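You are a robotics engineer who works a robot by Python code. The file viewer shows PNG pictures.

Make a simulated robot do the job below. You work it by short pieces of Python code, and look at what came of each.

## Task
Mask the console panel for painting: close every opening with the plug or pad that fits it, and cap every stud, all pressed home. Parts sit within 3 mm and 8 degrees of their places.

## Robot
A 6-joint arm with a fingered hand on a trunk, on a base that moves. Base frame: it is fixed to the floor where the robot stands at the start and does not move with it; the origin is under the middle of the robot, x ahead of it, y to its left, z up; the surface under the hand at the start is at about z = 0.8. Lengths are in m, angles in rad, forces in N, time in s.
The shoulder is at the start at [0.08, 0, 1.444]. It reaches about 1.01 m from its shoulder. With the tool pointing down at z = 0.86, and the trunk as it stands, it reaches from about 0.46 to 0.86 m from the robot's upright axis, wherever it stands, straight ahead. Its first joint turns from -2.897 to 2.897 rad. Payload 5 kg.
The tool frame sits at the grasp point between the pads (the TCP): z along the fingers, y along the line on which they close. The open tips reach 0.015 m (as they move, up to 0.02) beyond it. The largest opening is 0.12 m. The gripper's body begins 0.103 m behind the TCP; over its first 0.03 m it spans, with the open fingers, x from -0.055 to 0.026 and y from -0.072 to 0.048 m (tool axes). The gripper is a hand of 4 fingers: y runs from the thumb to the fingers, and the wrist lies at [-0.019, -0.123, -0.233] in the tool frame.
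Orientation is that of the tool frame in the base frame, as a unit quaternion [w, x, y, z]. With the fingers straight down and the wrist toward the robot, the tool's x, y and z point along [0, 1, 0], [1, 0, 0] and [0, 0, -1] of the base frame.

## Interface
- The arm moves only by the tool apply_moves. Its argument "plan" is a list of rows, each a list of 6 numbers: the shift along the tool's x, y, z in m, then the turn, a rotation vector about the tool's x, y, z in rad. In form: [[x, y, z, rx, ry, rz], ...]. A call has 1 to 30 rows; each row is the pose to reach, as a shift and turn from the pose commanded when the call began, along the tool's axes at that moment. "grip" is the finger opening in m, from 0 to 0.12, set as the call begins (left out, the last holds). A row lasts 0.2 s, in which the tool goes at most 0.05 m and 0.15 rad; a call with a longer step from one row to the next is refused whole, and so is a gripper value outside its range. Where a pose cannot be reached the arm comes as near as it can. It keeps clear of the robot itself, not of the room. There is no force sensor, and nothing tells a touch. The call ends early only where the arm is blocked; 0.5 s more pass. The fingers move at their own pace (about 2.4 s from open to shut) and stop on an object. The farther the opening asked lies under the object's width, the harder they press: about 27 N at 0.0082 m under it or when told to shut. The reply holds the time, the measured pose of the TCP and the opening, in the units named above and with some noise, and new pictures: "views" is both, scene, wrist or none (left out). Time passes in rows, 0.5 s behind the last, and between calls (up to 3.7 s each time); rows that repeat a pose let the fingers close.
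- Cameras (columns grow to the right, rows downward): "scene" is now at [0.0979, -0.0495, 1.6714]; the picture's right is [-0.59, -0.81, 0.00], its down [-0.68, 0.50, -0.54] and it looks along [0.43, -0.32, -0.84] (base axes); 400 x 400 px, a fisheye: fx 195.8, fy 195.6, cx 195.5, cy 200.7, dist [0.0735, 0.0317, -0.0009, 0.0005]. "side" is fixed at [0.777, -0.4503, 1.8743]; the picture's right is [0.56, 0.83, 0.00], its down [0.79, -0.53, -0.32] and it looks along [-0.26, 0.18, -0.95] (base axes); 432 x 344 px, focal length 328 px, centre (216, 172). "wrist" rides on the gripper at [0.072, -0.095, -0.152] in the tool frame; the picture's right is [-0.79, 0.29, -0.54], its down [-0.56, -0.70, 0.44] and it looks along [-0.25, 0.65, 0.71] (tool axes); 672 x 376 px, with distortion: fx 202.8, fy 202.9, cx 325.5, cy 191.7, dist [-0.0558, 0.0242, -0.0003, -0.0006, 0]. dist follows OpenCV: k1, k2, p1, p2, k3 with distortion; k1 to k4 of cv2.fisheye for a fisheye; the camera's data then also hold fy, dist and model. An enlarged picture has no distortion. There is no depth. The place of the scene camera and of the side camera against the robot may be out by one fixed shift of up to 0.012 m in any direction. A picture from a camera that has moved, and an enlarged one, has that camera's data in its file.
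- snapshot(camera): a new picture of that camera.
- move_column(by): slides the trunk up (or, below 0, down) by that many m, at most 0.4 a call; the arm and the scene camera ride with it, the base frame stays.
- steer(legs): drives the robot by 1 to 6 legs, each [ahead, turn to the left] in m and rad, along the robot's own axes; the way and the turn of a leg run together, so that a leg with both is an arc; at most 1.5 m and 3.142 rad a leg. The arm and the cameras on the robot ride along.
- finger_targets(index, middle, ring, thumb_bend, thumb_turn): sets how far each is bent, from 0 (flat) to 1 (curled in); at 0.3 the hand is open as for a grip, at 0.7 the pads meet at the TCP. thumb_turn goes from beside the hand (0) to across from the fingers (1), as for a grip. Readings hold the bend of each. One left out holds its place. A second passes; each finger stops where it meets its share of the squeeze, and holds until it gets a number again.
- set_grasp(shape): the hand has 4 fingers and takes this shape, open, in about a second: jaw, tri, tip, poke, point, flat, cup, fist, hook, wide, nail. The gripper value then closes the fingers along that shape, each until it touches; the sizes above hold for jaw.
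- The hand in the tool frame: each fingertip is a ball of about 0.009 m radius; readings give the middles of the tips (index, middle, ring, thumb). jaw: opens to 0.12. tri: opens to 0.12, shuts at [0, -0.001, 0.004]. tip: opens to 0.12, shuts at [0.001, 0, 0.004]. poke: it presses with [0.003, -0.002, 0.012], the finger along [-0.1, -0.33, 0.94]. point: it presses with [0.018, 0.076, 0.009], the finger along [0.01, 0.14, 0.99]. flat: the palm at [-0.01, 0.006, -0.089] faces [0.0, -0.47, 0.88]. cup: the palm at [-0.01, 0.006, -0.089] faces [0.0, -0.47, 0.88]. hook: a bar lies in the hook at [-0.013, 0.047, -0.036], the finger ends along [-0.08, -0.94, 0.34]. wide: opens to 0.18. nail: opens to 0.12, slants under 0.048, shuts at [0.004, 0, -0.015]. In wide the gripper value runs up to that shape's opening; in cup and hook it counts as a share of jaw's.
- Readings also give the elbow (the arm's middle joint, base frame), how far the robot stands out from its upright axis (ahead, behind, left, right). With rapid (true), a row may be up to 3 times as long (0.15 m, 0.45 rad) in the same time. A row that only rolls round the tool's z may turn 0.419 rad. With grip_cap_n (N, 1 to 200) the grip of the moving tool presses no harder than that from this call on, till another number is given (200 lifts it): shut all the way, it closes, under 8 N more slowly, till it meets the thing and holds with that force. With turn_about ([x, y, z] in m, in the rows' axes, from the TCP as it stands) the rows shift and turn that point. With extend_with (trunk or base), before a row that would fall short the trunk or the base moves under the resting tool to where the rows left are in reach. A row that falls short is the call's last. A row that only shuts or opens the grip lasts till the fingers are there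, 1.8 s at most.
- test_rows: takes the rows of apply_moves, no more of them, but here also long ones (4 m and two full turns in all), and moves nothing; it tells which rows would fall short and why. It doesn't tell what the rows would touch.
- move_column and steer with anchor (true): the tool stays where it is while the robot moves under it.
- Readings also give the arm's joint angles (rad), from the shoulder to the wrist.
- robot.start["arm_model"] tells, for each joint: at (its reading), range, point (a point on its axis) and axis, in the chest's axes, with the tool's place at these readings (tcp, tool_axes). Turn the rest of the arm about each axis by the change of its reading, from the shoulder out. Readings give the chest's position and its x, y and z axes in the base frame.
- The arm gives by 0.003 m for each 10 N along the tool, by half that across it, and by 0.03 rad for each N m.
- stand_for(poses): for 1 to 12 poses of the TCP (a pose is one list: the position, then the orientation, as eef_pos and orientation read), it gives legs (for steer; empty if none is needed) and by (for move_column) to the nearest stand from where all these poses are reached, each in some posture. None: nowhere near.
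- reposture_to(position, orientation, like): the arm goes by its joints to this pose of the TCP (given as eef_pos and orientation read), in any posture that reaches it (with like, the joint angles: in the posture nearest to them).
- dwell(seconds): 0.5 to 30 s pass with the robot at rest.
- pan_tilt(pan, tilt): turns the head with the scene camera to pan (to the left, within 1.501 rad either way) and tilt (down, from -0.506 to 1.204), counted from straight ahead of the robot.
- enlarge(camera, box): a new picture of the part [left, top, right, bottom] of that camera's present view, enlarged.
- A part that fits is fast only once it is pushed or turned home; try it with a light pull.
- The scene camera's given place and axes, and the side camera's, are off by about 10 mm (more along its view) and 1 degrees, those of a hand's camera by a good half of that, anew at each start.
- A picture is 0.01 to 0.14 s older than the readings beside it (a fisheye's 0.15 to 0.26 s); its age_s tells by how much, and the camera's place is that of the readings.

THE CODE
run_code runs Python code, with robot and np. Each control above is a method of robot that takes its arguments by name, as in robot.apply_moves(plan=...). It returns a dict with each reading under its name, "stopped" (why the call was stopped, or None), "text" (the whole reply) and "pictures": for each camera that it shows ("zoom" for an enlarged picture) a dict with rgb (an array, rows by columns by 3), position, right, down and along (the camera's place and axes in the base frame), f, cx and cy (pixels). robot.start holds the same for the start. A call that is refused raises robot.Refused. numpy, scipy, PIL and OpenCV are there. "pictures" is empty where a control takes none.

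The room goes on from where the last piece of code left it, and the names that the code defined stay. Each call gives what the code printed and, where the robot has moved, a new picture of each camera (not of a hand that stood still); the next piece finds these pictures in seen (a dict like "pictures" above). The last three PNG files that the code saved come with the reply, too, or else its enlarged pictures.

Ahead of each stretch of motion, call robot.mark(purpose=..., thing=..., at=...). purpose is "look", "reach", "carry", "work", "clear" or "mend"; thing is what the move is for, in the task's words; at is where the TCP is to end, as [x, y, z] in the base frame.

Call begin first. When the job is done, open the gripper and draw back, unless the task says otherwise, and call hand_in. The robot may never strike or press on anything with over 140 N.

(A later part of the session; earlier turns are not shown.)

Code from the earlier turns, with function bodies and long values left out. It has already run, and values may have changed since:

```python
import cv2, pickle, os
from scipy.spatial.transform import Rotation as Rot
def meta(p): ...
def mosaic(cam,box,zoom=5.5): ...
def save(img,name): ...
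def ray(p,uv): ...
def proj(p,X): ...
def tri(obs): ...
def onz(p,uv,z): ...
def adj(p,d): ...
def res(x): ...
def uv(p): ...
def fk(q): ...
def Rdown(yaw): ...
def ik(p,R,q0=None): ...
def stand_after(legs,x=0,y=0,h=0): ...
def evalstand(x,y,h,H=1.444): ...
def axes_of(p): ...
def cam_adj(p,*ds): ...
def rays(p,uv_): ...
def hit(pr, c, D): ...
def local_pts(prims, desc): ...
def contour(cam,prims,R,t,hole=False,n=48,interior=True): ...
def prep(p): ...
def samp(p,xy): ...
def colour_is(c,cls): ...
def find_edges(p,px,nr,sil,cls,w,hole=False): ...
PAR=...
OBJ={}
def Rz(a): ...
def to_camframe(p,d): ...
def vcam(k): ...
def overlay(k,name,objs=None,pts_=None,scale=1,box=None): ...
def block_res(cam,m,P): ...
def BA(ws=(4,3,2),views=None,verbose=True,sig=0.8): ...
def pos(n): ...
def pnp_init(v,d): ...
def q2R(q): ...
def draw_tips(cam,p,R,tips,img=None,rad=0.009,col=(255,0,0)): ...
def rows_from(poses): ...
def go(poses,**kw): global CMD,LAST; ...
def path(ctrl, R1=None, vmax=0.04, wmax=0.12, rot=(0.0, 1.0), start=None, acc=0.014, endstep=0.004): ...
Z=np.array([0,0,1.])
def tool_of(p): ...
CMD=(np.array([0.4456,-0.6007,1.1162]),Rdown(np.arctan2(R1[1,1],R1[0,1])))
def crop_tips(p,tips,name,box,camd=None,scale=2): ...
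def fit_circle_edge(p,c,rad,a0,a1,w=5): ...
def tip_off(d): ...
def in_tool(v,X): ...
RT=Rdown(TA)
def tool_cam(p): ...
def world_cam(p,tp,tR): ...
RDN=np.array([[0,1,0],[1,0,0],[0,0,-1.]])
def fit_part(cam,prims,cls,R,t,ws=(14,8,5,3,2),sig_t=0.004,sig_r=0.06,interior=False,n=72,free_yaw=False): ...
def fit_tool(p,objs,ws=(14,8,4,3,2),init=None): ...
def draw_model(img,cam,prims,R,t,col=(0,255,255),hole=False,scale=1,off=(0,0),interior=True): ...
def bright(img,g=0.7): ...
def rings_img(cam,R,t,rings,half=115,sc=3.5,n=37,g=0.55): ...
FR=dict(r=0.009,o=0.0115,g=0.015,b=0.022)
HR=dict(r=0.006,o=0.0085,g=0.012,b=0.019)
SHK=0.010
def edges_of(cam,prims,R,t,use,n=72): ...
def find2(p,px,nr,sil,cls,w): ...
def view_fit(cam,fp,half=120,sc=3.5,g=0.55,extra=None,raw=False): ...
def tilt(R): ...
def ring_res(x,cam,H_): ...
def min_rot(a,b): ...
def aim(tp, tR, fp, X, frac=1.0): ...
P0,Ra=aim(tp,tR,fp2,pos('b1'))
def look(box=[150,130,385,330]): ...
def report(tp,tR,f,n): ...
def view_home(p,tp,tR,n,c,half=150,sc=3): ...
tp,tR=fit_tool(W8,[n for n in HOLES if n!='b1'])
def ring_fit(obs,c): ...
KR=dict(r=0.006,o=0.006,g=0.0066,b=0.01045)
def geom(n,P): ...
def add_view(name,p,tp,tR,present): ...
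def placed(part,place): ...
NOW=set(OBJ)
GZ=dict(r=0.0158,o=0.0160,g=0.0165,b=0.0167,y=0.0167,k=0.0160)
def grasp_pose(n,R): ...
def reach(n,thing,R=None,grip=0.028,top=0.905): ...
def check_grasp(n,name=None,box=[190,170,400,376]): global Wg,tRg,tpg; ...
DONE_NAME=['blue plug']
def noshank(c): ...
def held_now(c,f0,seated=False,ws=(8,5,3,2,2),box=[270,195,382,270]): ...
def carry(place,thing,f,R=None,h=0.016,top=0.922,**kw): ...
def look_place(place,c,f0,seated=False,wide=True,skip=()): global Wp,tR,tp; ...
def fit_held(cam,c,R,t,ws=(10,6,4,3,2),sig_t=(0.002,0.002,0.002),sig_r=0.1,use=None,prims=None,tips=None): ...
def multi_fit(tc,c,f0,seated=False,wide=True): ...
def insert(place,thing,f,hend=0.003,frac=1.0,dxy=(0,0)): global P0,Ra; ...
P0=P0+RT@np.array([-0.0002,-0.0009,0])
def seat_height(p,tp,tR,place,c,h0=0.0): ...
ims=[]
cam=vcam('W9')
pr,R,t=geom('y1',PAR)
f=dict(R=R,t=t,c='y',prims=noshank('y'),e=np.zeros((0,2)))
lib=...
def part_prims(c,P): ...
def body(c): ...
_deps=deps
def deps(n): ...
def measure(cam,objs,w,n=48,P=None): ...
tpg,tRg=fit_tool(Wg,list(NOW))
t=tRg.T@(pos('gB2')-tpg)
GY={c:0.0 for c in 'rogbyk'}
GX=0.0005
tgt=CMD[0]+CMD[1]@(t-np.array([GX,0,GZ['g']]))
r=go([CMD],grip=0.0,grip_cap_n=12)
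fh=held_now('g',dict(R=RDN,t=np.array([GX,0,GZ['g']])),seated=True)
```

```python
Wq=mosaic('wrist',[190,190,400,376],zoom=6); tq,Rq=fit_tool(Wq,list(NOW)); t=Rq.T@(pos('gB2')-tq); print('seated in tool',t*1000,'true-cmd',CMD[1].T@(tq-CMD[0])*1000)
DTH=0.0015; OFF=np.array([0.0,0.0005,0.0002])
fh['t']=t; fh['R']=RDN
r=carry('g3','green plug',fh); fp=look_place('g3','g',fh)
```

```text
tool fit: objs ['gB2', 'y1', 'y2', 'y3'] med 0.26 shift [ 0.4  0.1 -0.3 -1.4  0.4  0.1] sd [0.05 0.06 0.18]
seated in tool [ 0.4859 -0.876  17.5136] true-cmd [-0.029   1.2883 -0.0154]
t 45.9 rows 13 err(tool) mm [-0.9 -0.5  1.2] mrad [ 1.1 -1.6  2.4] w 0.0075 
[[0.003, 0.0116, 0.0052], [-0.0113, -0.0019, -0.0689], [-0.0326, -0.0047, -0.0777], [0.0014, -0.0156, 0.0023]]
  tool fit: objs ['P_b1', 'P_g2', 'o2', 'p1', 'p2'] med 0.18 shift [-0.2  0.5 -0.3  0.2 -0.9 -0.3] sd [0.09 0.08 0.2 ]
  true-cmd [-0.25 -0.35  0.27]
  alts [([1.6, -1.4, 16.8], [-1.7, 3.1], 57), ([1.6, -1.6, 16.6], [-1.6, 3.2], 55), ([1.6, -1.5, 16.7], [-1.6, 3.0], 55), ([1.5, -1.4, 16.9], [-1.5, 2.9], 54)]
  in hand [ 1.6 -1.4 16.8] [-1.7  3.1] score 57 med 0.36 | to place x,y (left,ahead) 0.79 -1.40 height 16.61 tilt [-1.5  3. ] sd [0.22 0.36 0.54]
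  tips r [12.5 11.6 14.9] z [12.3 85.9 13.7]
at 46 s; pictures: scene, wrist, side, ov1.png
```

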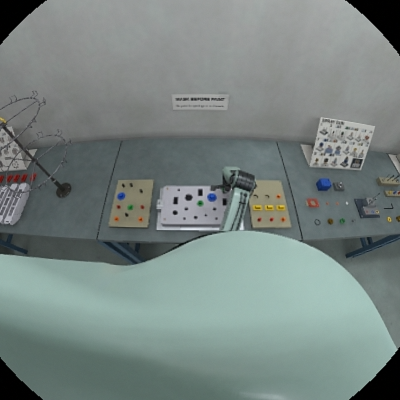

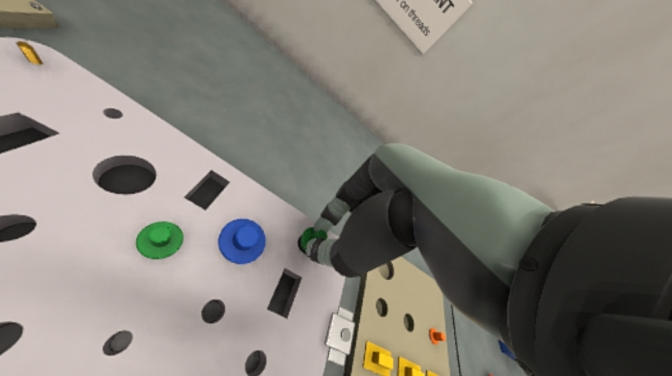

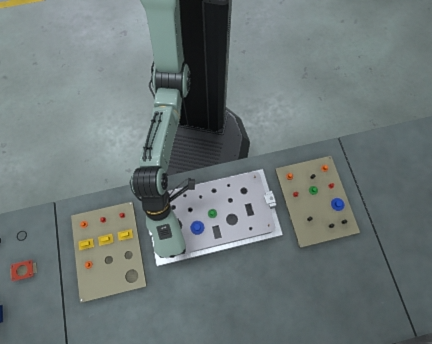

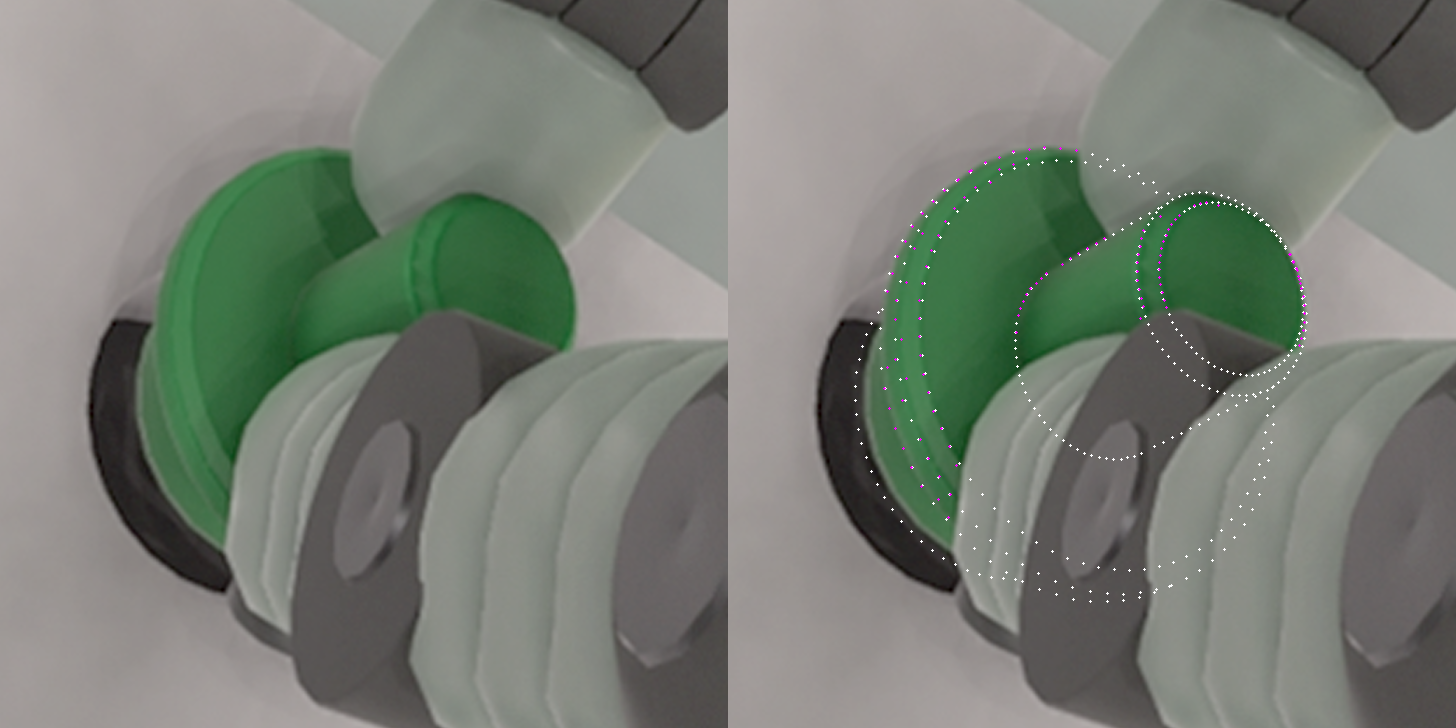

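```python
DTH=0.003
fp=multi_fit(tool_cam(Wp),'g',fp,wide=False); report(tp,tR,fp,'g3'); HOV=[(Wp,fp)]
r=insert('g3','green plug',fp); fp=look_place('g3','g',fp,seated=True,wide=False)
```

```text
in hand [ 1.4 -1.1 17.3] [-1.7  3.2] score 58 med 0.36 | to place x,y (left,ahead) 0.59 -1.06 height 16.11 tilt [-1.5  3.1] sd [0.23 0.36 0.54]
t 47.2 rows 5 err(tool) mm [-0.7  0.6 -2.1] mrad [-2.  -0.4 -0.4] w 0.0077 
[[0.003, 0.0116, 0.0052], [-0.0113, -0.0019, -0.0689], [-0.0326, -0.0047, -0.0777], [0.0014, -0.0156, 0.0023]]
  tool fit: objs ['P_b1', 'P_g2', 'o2', 'p1', 'p2'] med 0.21 shift [-0.9 -0.5  0.4  0.8 -1.3 -0.4] sd [0.07 0.06 0.18]
  true-cmd [-0.05 -0.25 -2.53]
  in hand [ 1.1 -0.9 17.5] [-1.3  3.4] score 49 med 0.43 | to place x,y (left,ahead) -0.04 0.29 height 5.62 tilt [0.2 0.2] sd [0.24 0.4  0.57]
  tips r [12.  12.  15.6] z [13.  86.5 14.3]
at 47 s; pictures: scene, wrist, side, ov1.png
```

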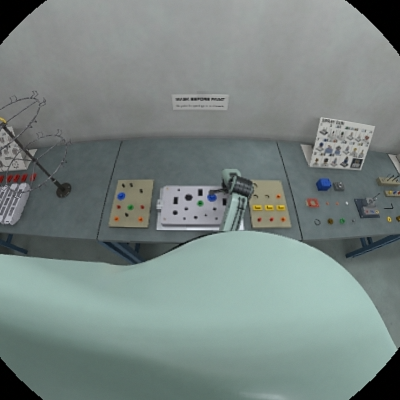

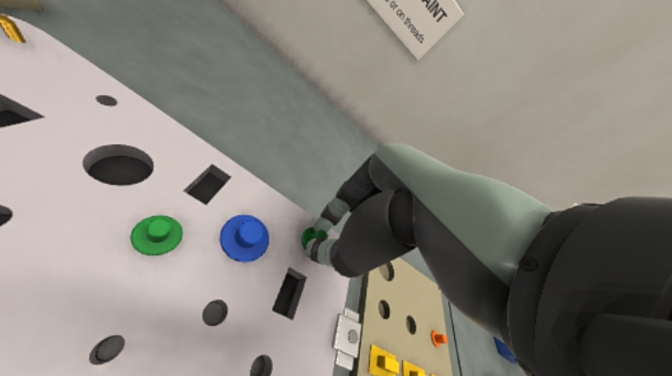

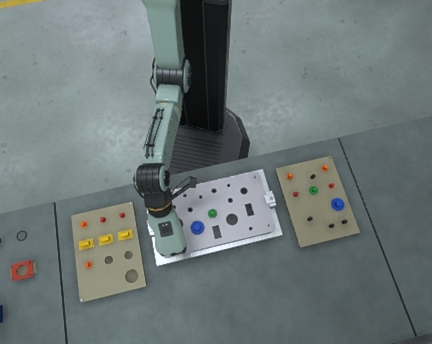

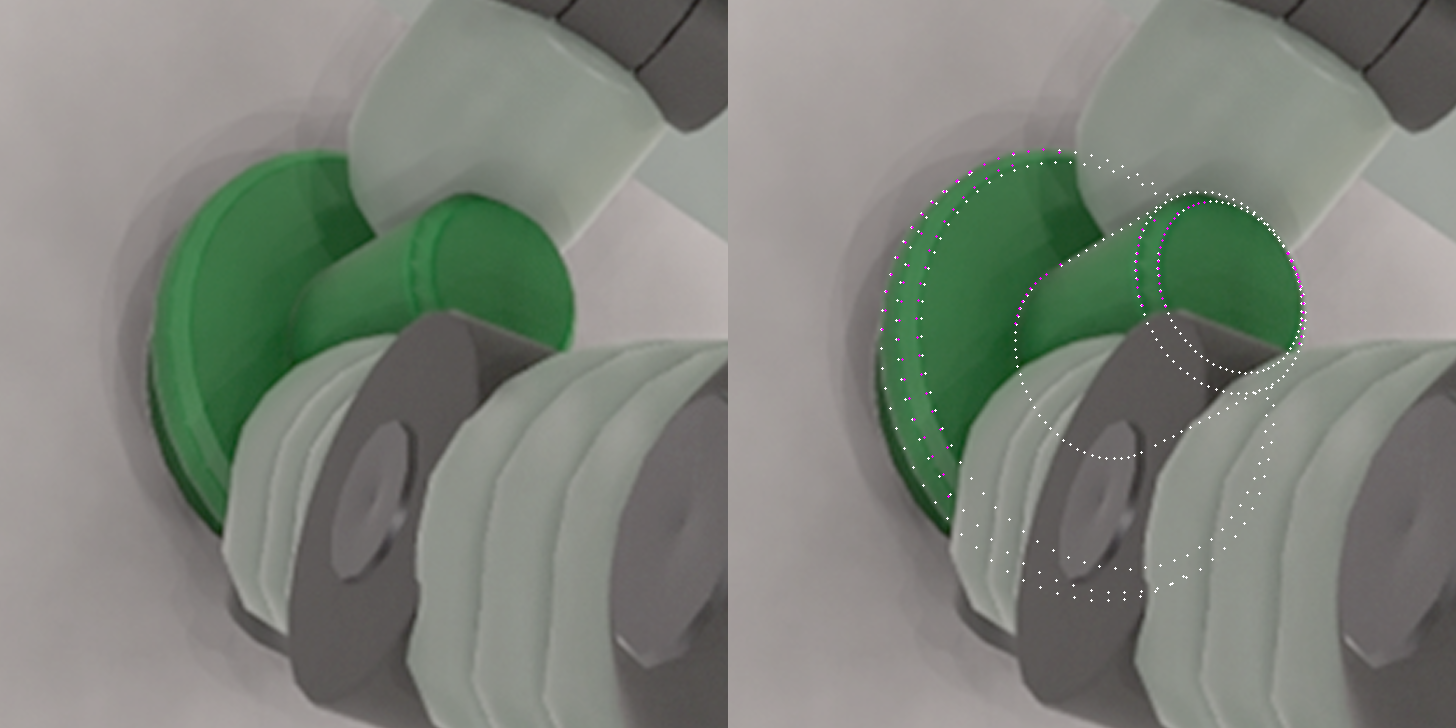

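```python
def press(place,thing,c,f,depth=0.0075,pull=0.0022,pre=(),**kw):
    global Wp,tp,tR
    robot.mark(purpose='work',thing=thing,at=list(map(float,P0)))
    r=go([(P0+Z*h,Ra) for h in list(pre)+[-0.001,-depth*0.65,-depth,-depth-0.0003,-0.002,pull]],**kw); print(r['fingertips'])
    return verify(place,c)
def verify(place,c):
    global Wp,tp,tR
    Wp=look(); tp,tR=fit_tool(Wp,[n for n in NOW if n!=place and (OBJ[n][0] in('hole','stud','placed'))])
    print('  true-cmd',np.round(RT.T@(tp-CMD[0])*1000,2))
    f=seat_height(Wp,tp,tR,place,c); cam=world_cam(Wp,tp,tR)
    print('  seated in tool',np.round(tR.T@(f['t']-tp)*1000,2))
    save(np.concatenate([view_fit(cam,f,half=130,sc=2.8,raw=True),view_fit(cam,f,half=130,sc=2.8)],1),'ov1.png'); return f
fs=press('g3','green plug','g',fp)
```

```text
t 48.7 rows 6 err(tool) mm [ 0.7 -0.8  1.2] mrad [ 4.1  1.3 -0.4] w 0.0075 
[[0.003, 0.0116, 0.0052], [-0.0113, -0.0019, -0.0689], [-0.0326, -0.0047, -0.0777], [0.0014, -0.0156, 0.0023]]
  tool fit: objs ['P_b1', 'P_g2', 'o2', 'p1', 'p2'] med 0.21 shift [ 0.4 -0.5  0.8  1.4 -1.8  0.7] sd [0.06 0.05 0.18]
  true-cmd [-0.02 -0.51  1.69]
  SEAT g3 height 0.13 mm score 63 med 0.24
  seated in tool [ 1.19 -0.83 18.  ]
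at 49 s; pictures: scene, wrist, side, ov1.png
```

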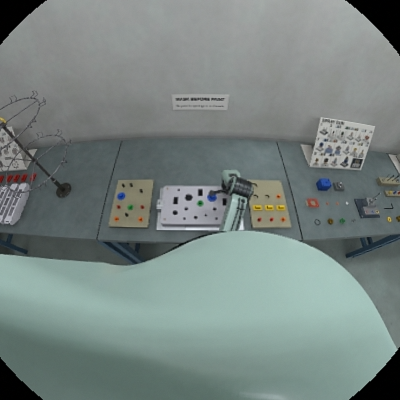

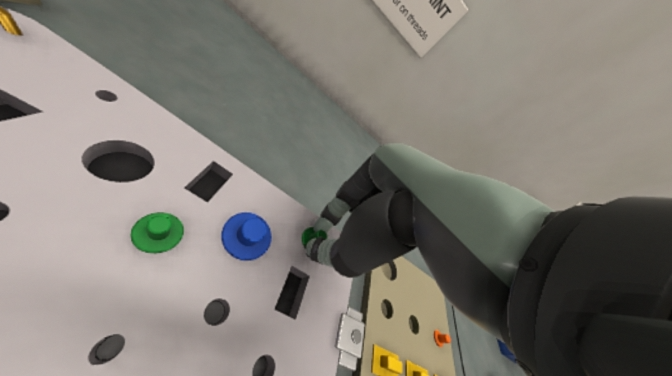

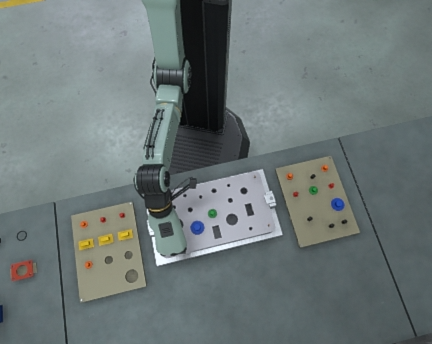

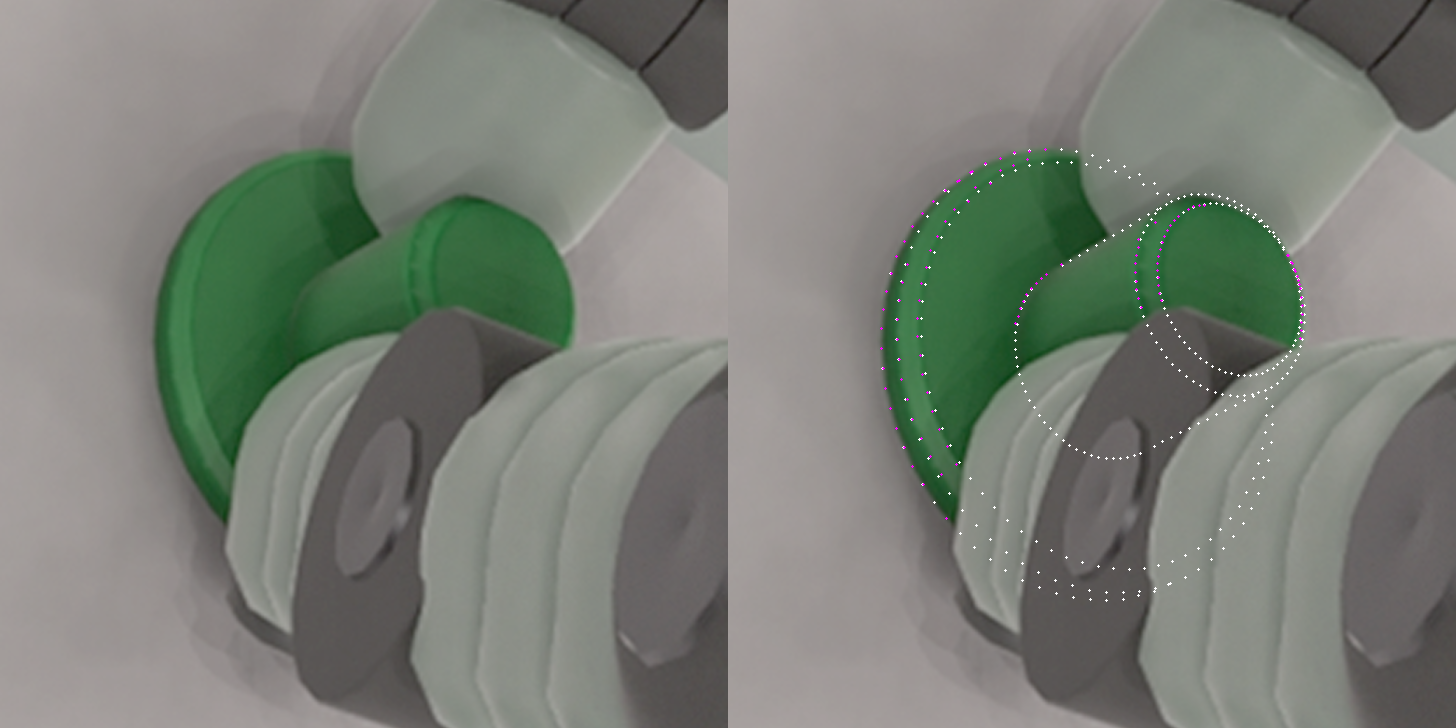

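```python
lib=r'''
NAME=dict(r='red plug',o='orange plug',g='green plug',b='blue plug',y='yellow pad',k='stud cap')
def grasp_pose(n,R):
    c=OBJ[n][1]; return pos(n)-R@(np.array([GX,GY[c],GZ[c]])+OFF)
def finish(part,place,view=None):
    if view: add_view(view,Wp,tp,tR,[n for n in NOW if n!=place and OBJ[n][0] in('hole','stud','placed')])
    placed(part,place); DONE_NAME[0]=NAME[OBJ[part][1]]
def locate(n,box=[150,150,400,376],name=None,save_=True):
    global Wg,tpg,tRg
    Wg=mosaic('wrist',box,zoom=6); tpg,tRg=fit_tool(Wg,list(NOW))
    c=OBJ[n][1]; t=tRg.T@(pos(n)-tpg); tc=tool_cam(Wg)
    f=fit_held(tc,c,tRg.T@geom(n,PAR)[1],t,ws=(6,4,2,2),sig_t=[0.0006,0.0006,0.0004],sig_r=0.01,prims=noshank(c))
    print('  true-cmd',np.round(CMD[1].T@(tpg-CMD[0])*1000,2),'by map',np.round(t*1000,2),'part fit',np.round(f['t']*1000,2),np.round(tilt(f['R']),1),'score %.0f med %.2f'%(f['score'],f['med']))
    if name: add_view(name,Wg,tpg,tRg,NOW)
    if save_: save(np.concatenate([view_fit(tc,f,half=130,sc=2.2,raw=True),view_fit(tc,f,half=130,sc=2.2)],1),'ov0.png')
    return f
def pinch(n,f,cap=12):
    global DTH
    c=OBJ[n][1]; e=f['t']-np.array([GX,GY[c],GZ[c]])
    assert np.abs(e).max()<0.003 and f['score']>20, ('off',e)
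    fix=np.where(np.abs(e)>[0.0006,0.001,0.0007],e,0); print('  grasp error',np.round(e*1000,2))
    r=go([(CMD[0]+CMD[1]@fix,CMD[1])]*(2 if fix.any() else 1),grip=0.0,grip_cap_n=cap); print(r['fingertips'])
    f=locate(n); q=(np.array(r['fingertips'])[[0,3]]-f['t'])@f['R']; rr=np.abs(q[:,1]) if c=='y' else np.hypot(q[:,0],q[:,1]); DTH=rr[1]-rr[0]
    print('  tips r',np.round(rr*1000,1),'z',np.round(q[:,2]*1000,1)); return f
'''
open('lib9.py','w').write(lib); exec(lib)
finish('gB2','g3','W13')
GZ.update(g=0.0163,o=0.0157,r=0.0155)
r=reach('oB1','orange plug',grip=0.026); fg=locate('oB1'); fh=pinch('oB1',fg)
```

```text
t 50.4 rows 1 err(tool) mm [-0.7  0.1 -0.8] mrad [2.5 0.1 2.4] w 0.0273 
t 53.7 rows 14 err(tool) mm [-0.5  1.5 -0.3] mrad [1.6 1.1 0.7] w 0.0276 
[[0.0011, 0.0224, 0.0035], [-0.011, -0.0037, -0.0555], [-0.034, -0.0088, -0.0668], [0.0006, -0.0238, 0.0038]]
  tool fit: objs ['oB1', 'rB2', 'y1', 'y2', 'y3'] med 0.25 shift [0.  0.4 0.8 1.7 1.  0. ] sd [0.06 0.05 0.16]
  true-cmd [-0.7   0.62 -0.67] by map [ 1.17 -0.04 16.57] part fit [ 1.16  0.14 16.6 ] [ 0.3 -0.2] score 130 med 0.30
  grasp error [0.66 0.14 0.9 ]
t 54.6 rows 2 err(tool) mm [ 0.2  1.5 -2.3] mrad [-3.9  2.2  0.7] w 0.0052 
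[[0.0024, 0.0141, 0.0061], [-0.011, -0.0037, -0.0555], [-0.034, -0.0088, -0.0668], [-0.0003, -0.0148, 0.0041]]
  tool fit: objs ['rB2', 'y1', 'y2', 'y3'] med 0.24 shift [ 0.2 -0.6 -1.   1.8  0.4  0.7] sd [0.07 0.05 0.22]
  true-cmd [-0.84  1.72 -2.65] by map [ 0.66 -1.24 17.65] part fit [ 1.04  0.41 17.35] [0.6 0.7] score 81 med 0.36
  tips r [13.6 15.4] z [11.4 13. ]
at 55 s; pictures: scene, wrist, side, ov0.png
```

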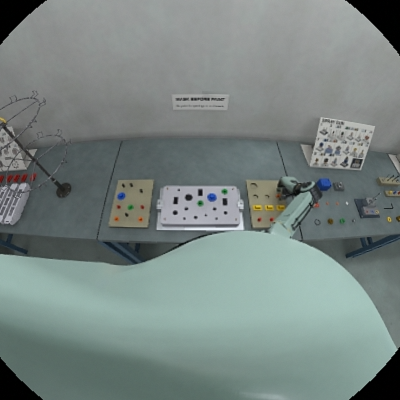

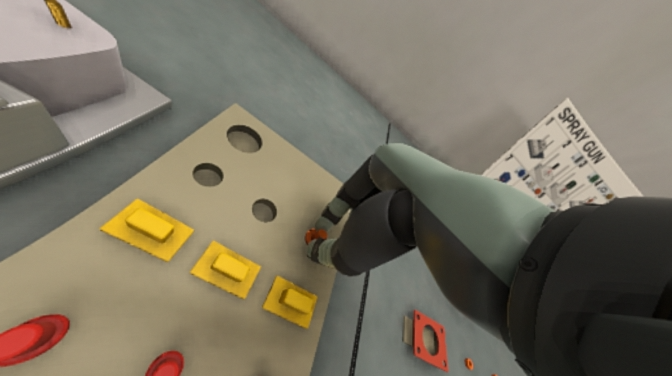

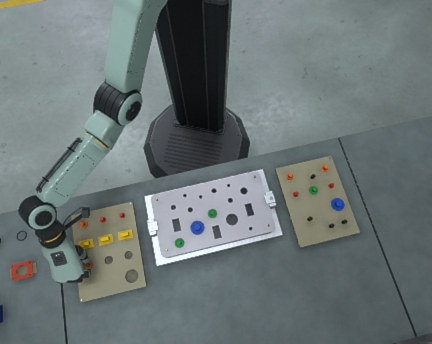

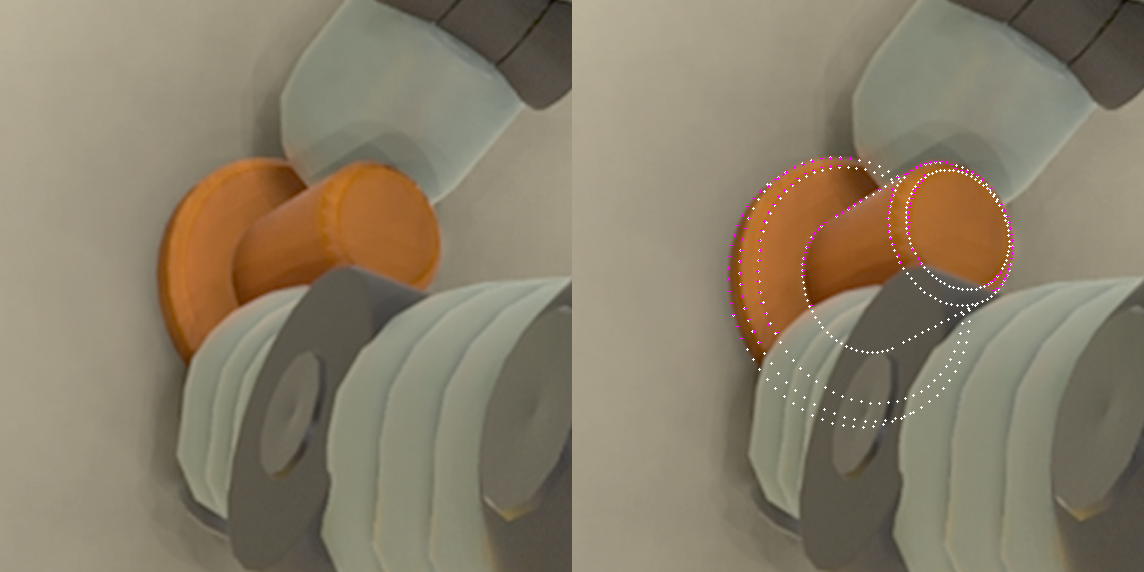

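```python
GZ.update(g=0.0168,o=0.0165,r=0.0162); OFF=np.array([-0.0003,0.0003,0.0])
r=carry('o2','orange plug',fh); fp=look_place('o2','o',fh)
```

```text
t 58.2 rows 16 err(tool) mm [0.5 0.1 0.6] mrad [-1.6 -1.1  0.7] w 0.0044 
[[0.0018, 0.0119, 0.0061], [-0.0113, -0.0029, -0.0691], [-0.0328, -0.0061, -0.0776], [0.0002, -0.0132, 0.0025]]
  tool fit: objs ['P_b1', 'P_g2', 'b2', 'o1', 'o3', 'o4', 'p2', 'p3', 'r1', 'r2', 'r3', 's1'] med 0.24 shift [-0.4  0.1  0.3  1.7  0.4  0.4] sd [0.05 0.06 0.09]
  true-cmd [ 0.55  0.47 -0.03]
  alts [([1.1, -0.4, 16.7], [0.6, 4.1], 78), ([1.1, -0.3, 16.8], [0.5, 4.1], 78), ([1.0, -0.2, 16.9], [0.6, 4.0], 77), ([1.0, -0.2, 16.9], [0.6, 4.0], 77)]
  in hand [ 1.1 -0.4 16.7] [0.6 4.1] score 78 med 0.35 | to place x,y (left,ahead) 0.91 -0.67 height 16.70 tilt [0.6 4.2] sd [0.22 0.36 0.55]
  tips r [11.5 15.8 13.8] z [11.4 85.3 13.2]
at 58 s; pictures: scene, wrist, side, ov1.png
```

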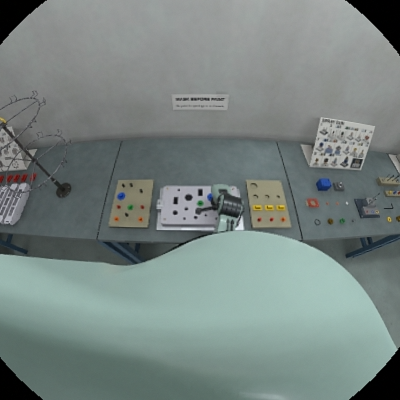

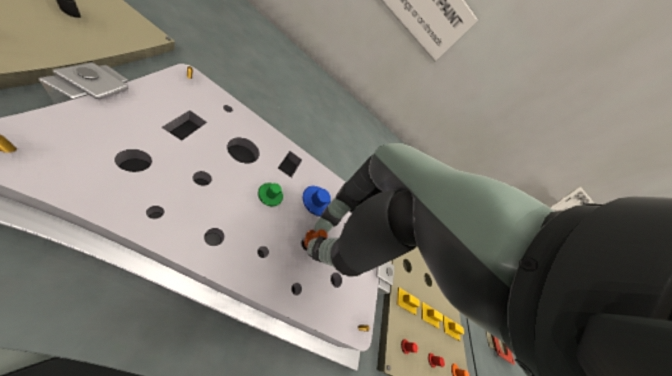

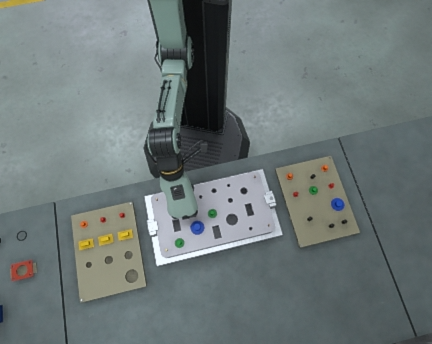

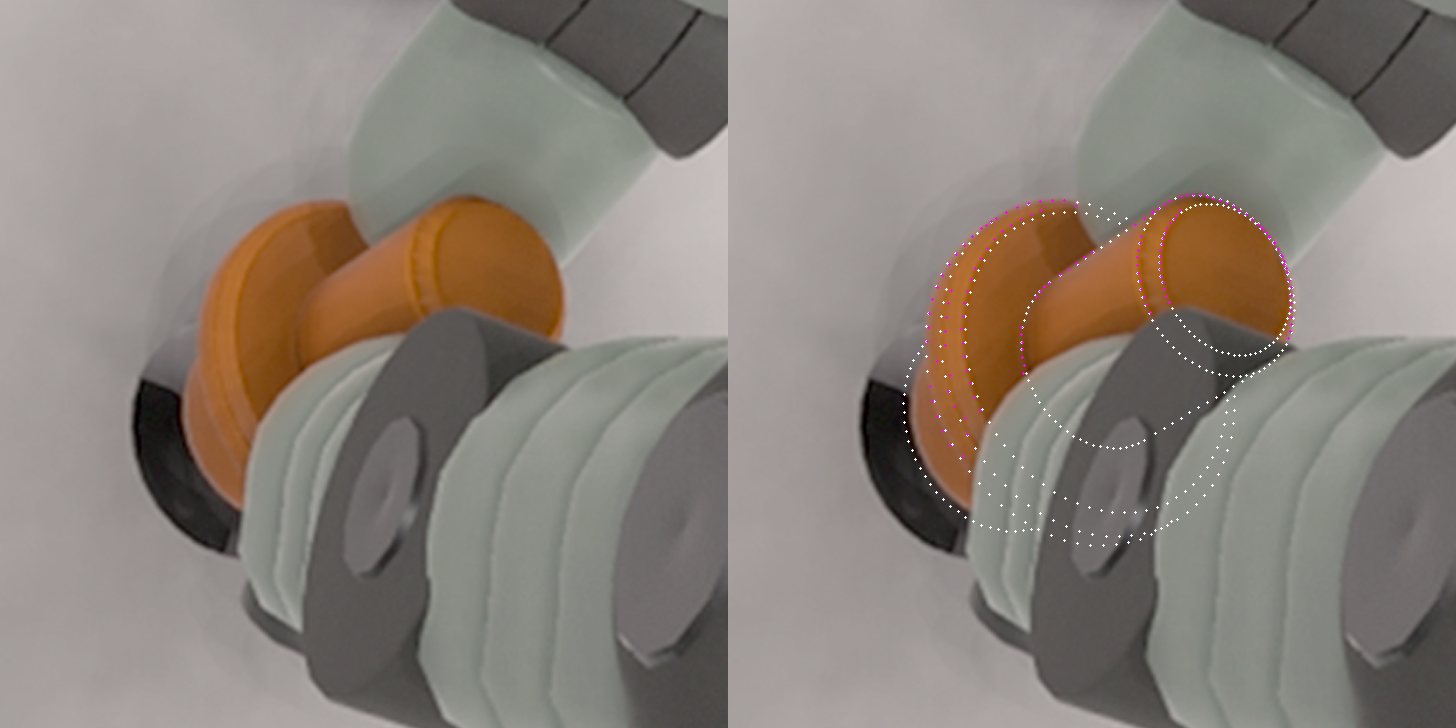

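```python
def put(part,place,f,**kw):
    global fp,P0
    c=f['c']; insert(place,NAME[c],f,hend=0.0035); fp=look_place(place,c,f,seated=True,wide=False)
    d=RT.T@(tp+tR@fp['t']-pos(place)); h=-d[2]
    os.replace('ov1.png','ov2.png')
    if h>0.0068 or np.hypot(d[0],d[1])>0.0012: print('NOT ENTERED?'); return None
    return press(place,NAME[c],c,fp,**kw)
fs=put('oB1','o2',fp)
```

```text
t 59.5 rows 5 err(tool) mm [-0.3  1.7 -2.3] mrad [-0.8 -5.2 -3.4] w 0.0048 
[[0.0019, 0.0108, 0.0046], [-0.0113, -0.0029, -0.0691], [-0.0328, -0.0061, -0.0776], [0.0002, -0.0132, 0.0025]]
  tool fit: objs ['P_b1', 'P_g2', 'b2', 'o1', 'o3', 'o4', 'p2', 'r1', 'r2', 'r3', 's1'] med 0.24 shift [ 0.5  0.1 -0.5  2.2  0.8  1.9] sd [0.04 0.05 0.08]
  true-cmd [ 0.04  0.34 -2.16]
  in hand [ 1.7 -0.8 15.4] [-0.8  3.8] score 72 med 0.38 | to place x,y (left,ahead) 0.06 -0.56 height 6.86 tilt [-1.2 -0.5] sd [0.21 0.34 0.55]
  tips r [10.8 14.1 13.3] z [11.6 84.4 12.1]
NOT ENTERED?
at 60 s; pictures: scene, wrist, side, ov2.png
```

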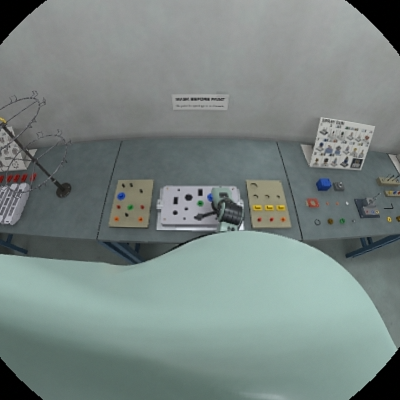

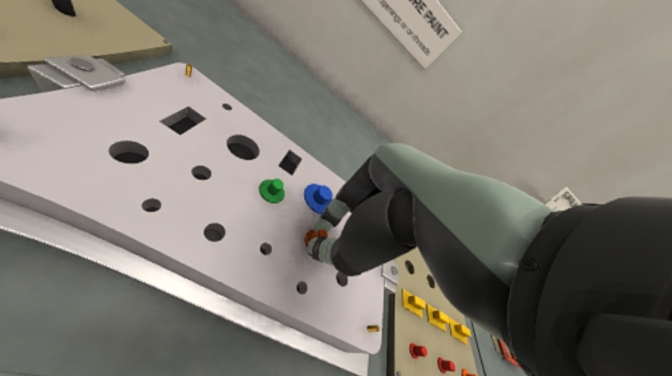

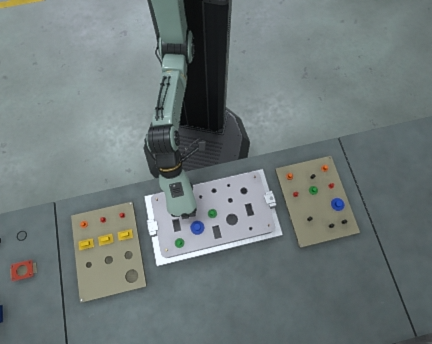

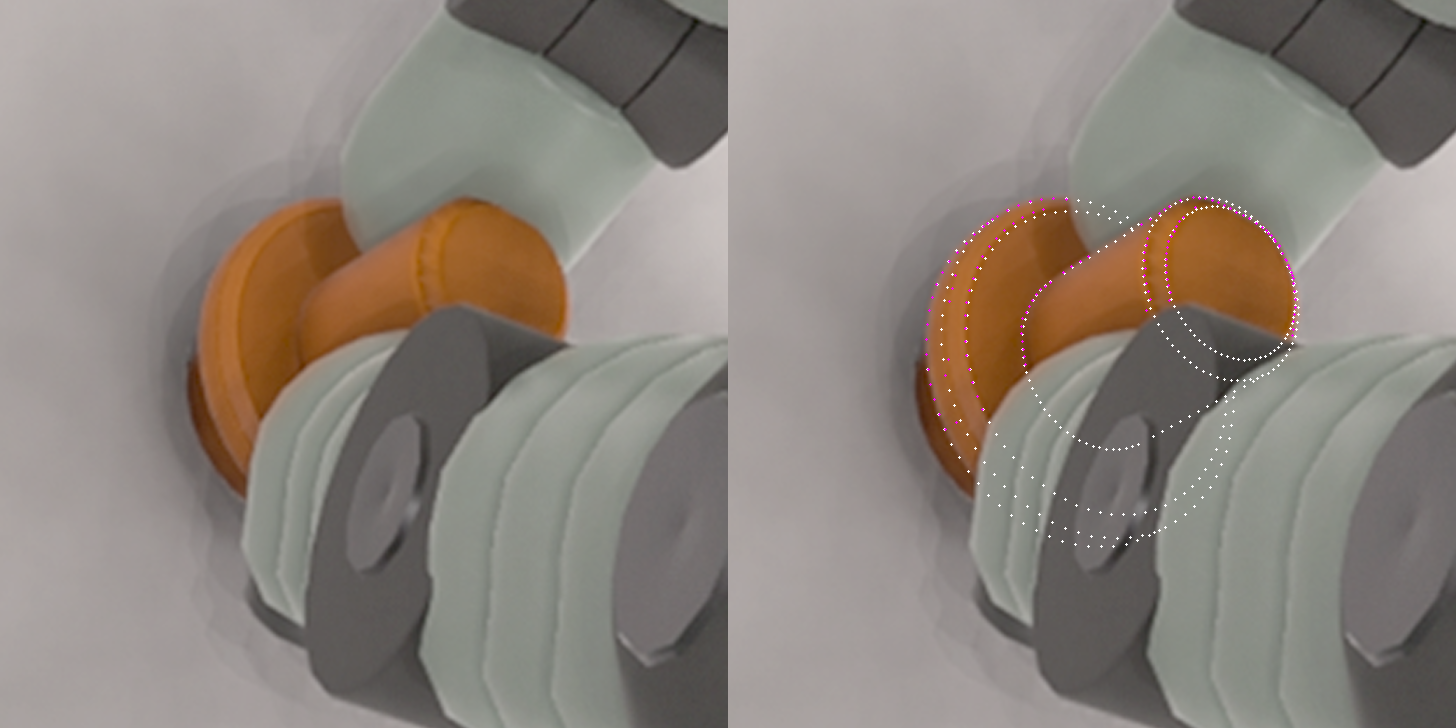

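```python
P0=P0-Z*0.0003
fs=press('o2','orange plug','o',fp)
```

```text
t 61.1 rows 6 err(tool) mm [-0.5 -0.1  1.7] mrad [ 2.5 -2.9 -3.3] w 0.0047 
[[0.0019, 0.0108, 0.0046], [-0.0113, -0.0029, -0.0691], [-0.0328, -0.0061, -0.0776], [0.0002, -0.0132, 0.0025]]
  tool fit: objs ['P_b1', 'P_g2', 'b2', 'o1', 'o3', 'o4', 'p2', 'r1', 'r2', 'r3', 's1'] med 0.25 shift [ 0.4  0.3  0.1  1.4  0.1 -0.5] sd [0.04 0.04 0.08]
  true-cmd [-0.21  0.74  0.98]
  SEAT o2 height 1.81 mm score 63 med 0.41
  seated in tool [ 1.72 -0.67 15.75]
at 61 s; pictures: scene, wrist, side, ov1.png
```

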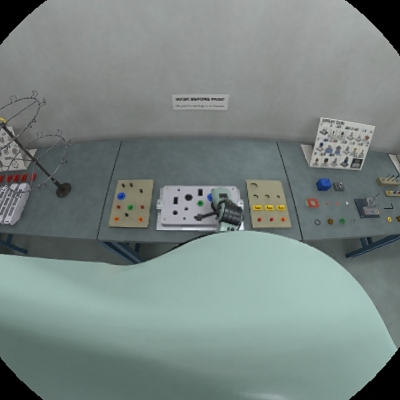

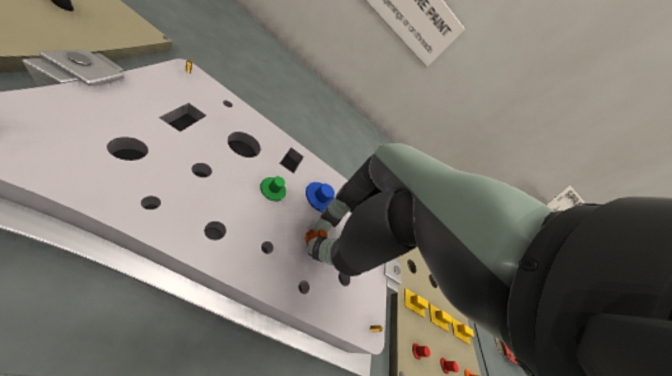

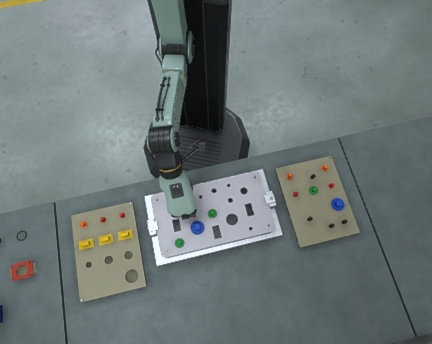

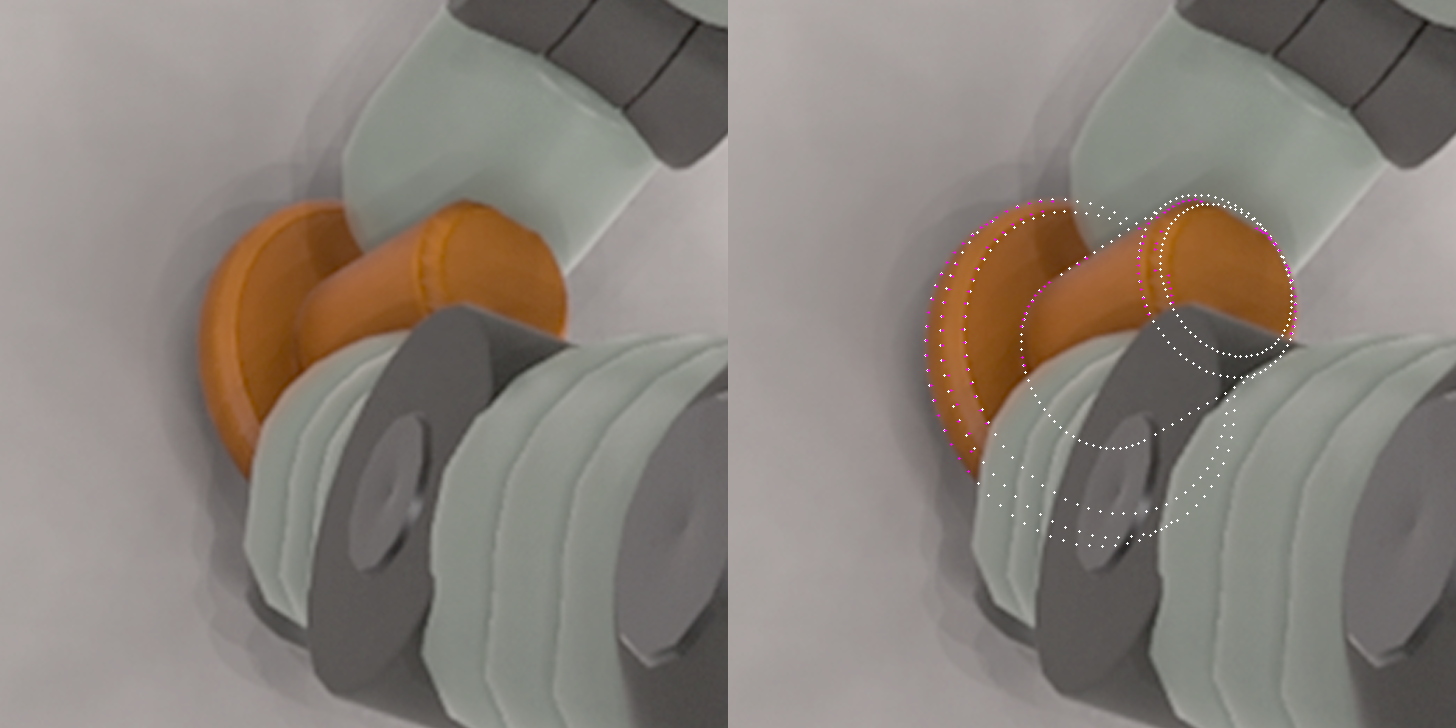

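```python
P0=P0-Z*0.0005+RT@np.array([-0.0003,0.0002,0])
robot.mark(purpose='work',thing='orange plug',at=list(map(float,P0)))
r=go([(P0+Z*h,Ra) for h in (-0.003,-0.007,-0.009)]); print(r['fingertips']); fs=verify('o2','o')
f=multi_fit(tool_cam(Wp),'o',fp,seated=True,wide=False); report(tp,tR,f,'o2')
```

```text
t 62.0 rows 3 err(tool) mm [  0.8   2.1 -10.8] mrad [-1.9 -3.6 -3.3] w 0.0048 
[[0.0019, 0.0108, 0.0046], [-0.011, -0.0032, -0.0699], [-0.0326, -0.0047, -0.0784], [0.0002, -0.0132, 0.0025]]
  tool fit: objs ['P_b1', 'P_g2', 'b2', 'o1', 'o3', 'o4', 'p2', 'r1', 'r2', 'r3', 's1'] med 0.23 shift [-0.1  1.4  0.8  3.3  0.3  0.7] sd [0.04 0.04 0.08]
  true-cmd [  0.03   0.61 -10.18]
  SEAT o2 height 1.81 mm score 64 med 0.46
  seated in tool [ 1.82 -0.77 15.19]
  in hand [ 1.9 -0.8 15.3] [-1.4  4.4] score 73 med 0.47 | to place x,y (left,ahead) -0.13 -0.12 height 1.65 tilt [-1.7  0. ] sd [0.2  0.32 0.53]
at 62 s; pictures: scene, wrist, side, ov1.png
```

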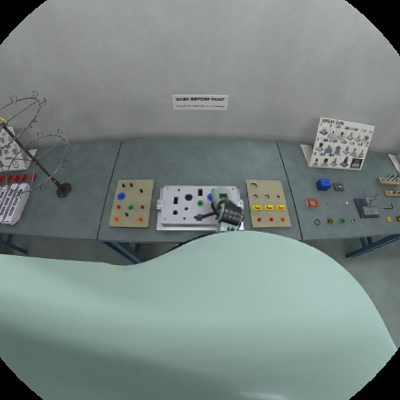

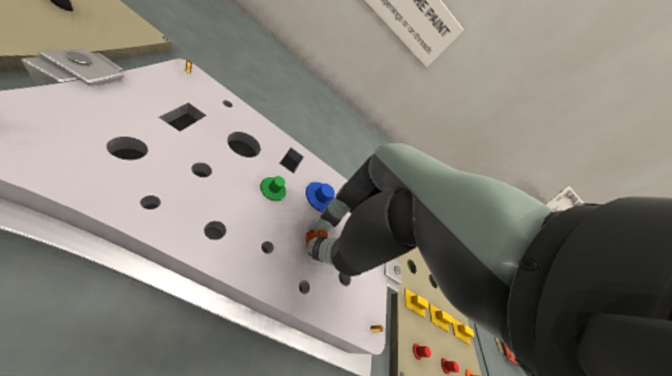

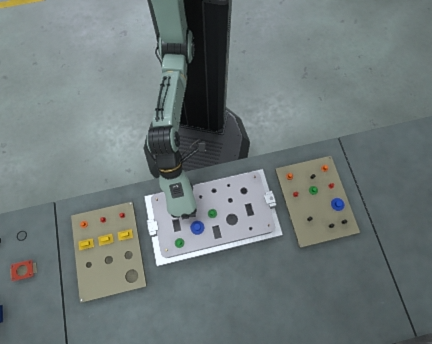

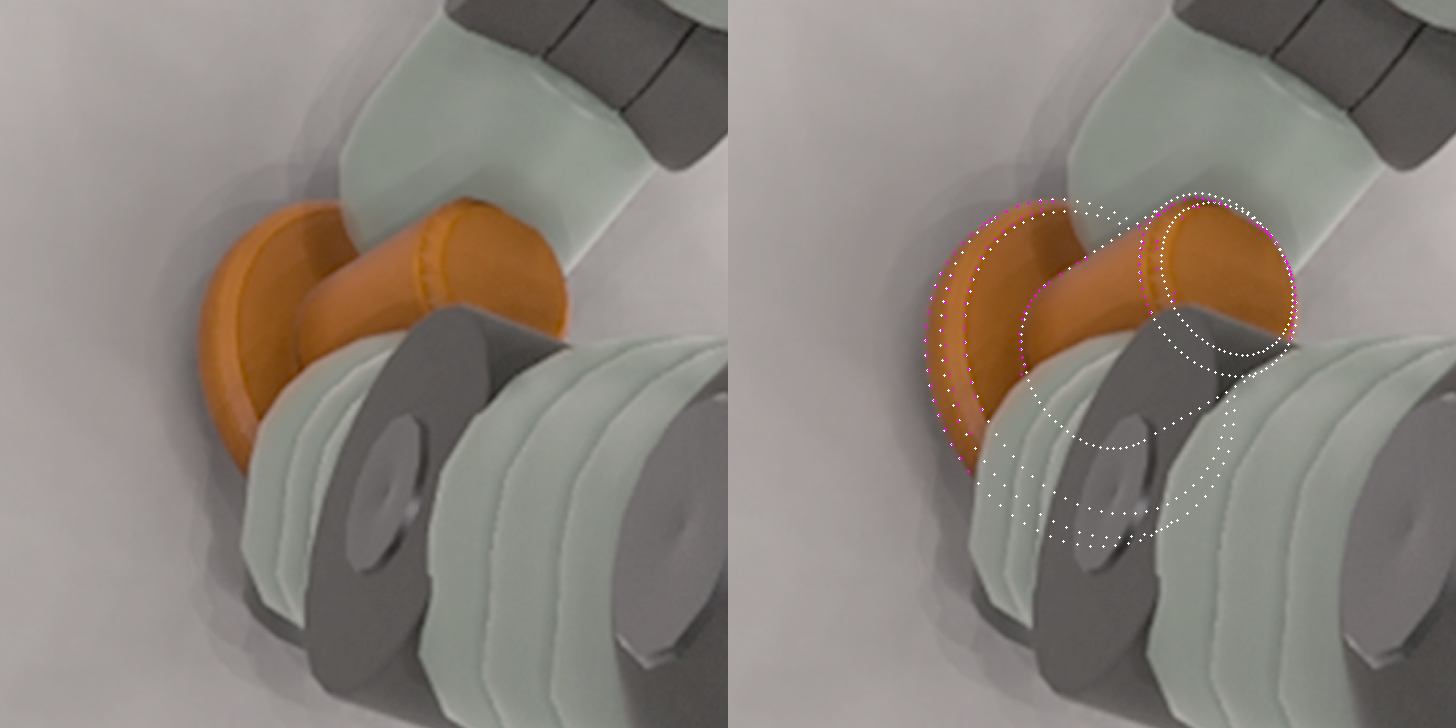

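```python
print('rot true-cmd mrad',Rot.from_matrix(CMD[1].T@tR).as_rotvec()*1000)
for nm,tpv in zip(['index','middle','ring','thumb'],r['fingertips']): print(nm,(tp+tR@np.array(tpv))[2]-PAR['zp'])
print(r['text'])
cam=world_cam(Wp,tp,tR); th=tp+tR@np.array(r['fingertips'][3])
c=proj(cam,th); sc=4; half=130; x0,y0=c[0]-half,c[1]-half
M=np.array([[sc,0,-(x0-0.5)*sc-0.5],[0,sc,-(y0-0.5)*sc-0.5]]); img=cv2.warpAffine(bright(cam['rgb'],0.6),M,(2*half*sc,2*half*sc),flags=cv2.INTER_CUBIC)
cs=dict(cam); cs.update(f=cam['f']*sc,cx=(cam['cx']-x0)*sc,cy=(cam['cy']-y0)*sc)
img=draw_tips(cs,tp,tR,[r['fingertips'][0],r['fingertips'][3]],img)
q=proj(cs,np.array([th[0],th[1],PAR['zp']])); cv2.drawMarker(img,(int(q[0]),int(q[1])),(0,255,255))
save(img,'ov1.png')
z=robot.enlarge(camera='scene',box=[185,170,252,237])['pictures']['zoom']; save(cv2.resize(bright(z['rgb']),None,fx=2,fy=2,interpolation=cv2.INTER_CUBIC),'ov2.png')
```

```text
rot true-cmd mrad [-2.3178 -4.3827 -1.9626]
index 0.013245756847189094
middle 0.08640323019904417
ring 0.09464080836842892
thumb 0.013521670307115707
clock: 62.0
eef_pos: [0.5578, -0.3946, 0.8688]
orientation: [0.029, 0.822, 0.568, 0.024]
gripper_width: 0.0048
shape: tip
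bend: [0.67, 1.0, 1.0, 0.68, 1.0]
fingertips: [[0.0019, 0.0108, 0.0046], [-0.011, -0.0032, -0.0699], [-0.0326, -0.0047, -0.0784], [0.0002, -0.0132, 0.0025]]
joint angles: [-0.157, -0.185, 0.0, 2.026, 0.208, -1.15, -0.295]
elbow: [0.1478, -0.1633, 1.0363]
joints allow a turn about the tool's z of: [1.92, -1.745]
trunk travel left (down, up): [-0.723, 0.117]
robot x, y, heading: [0.1263, -0.1283, -0.796]
stands out: [0.549, 0.296, 0.338, 0.338]
chest position: [0.1217, -0.1258, 1.4443]
chest axes: [[0.6959, -0.7181, 0.0017], [0.7181, 0.6959, 0.0005], [-0.0015, 0.0009, 1.0]]
head pan, tilt: [0.428, 1.101]
at 62 s; pictures: ov1.png, ov2.png
```

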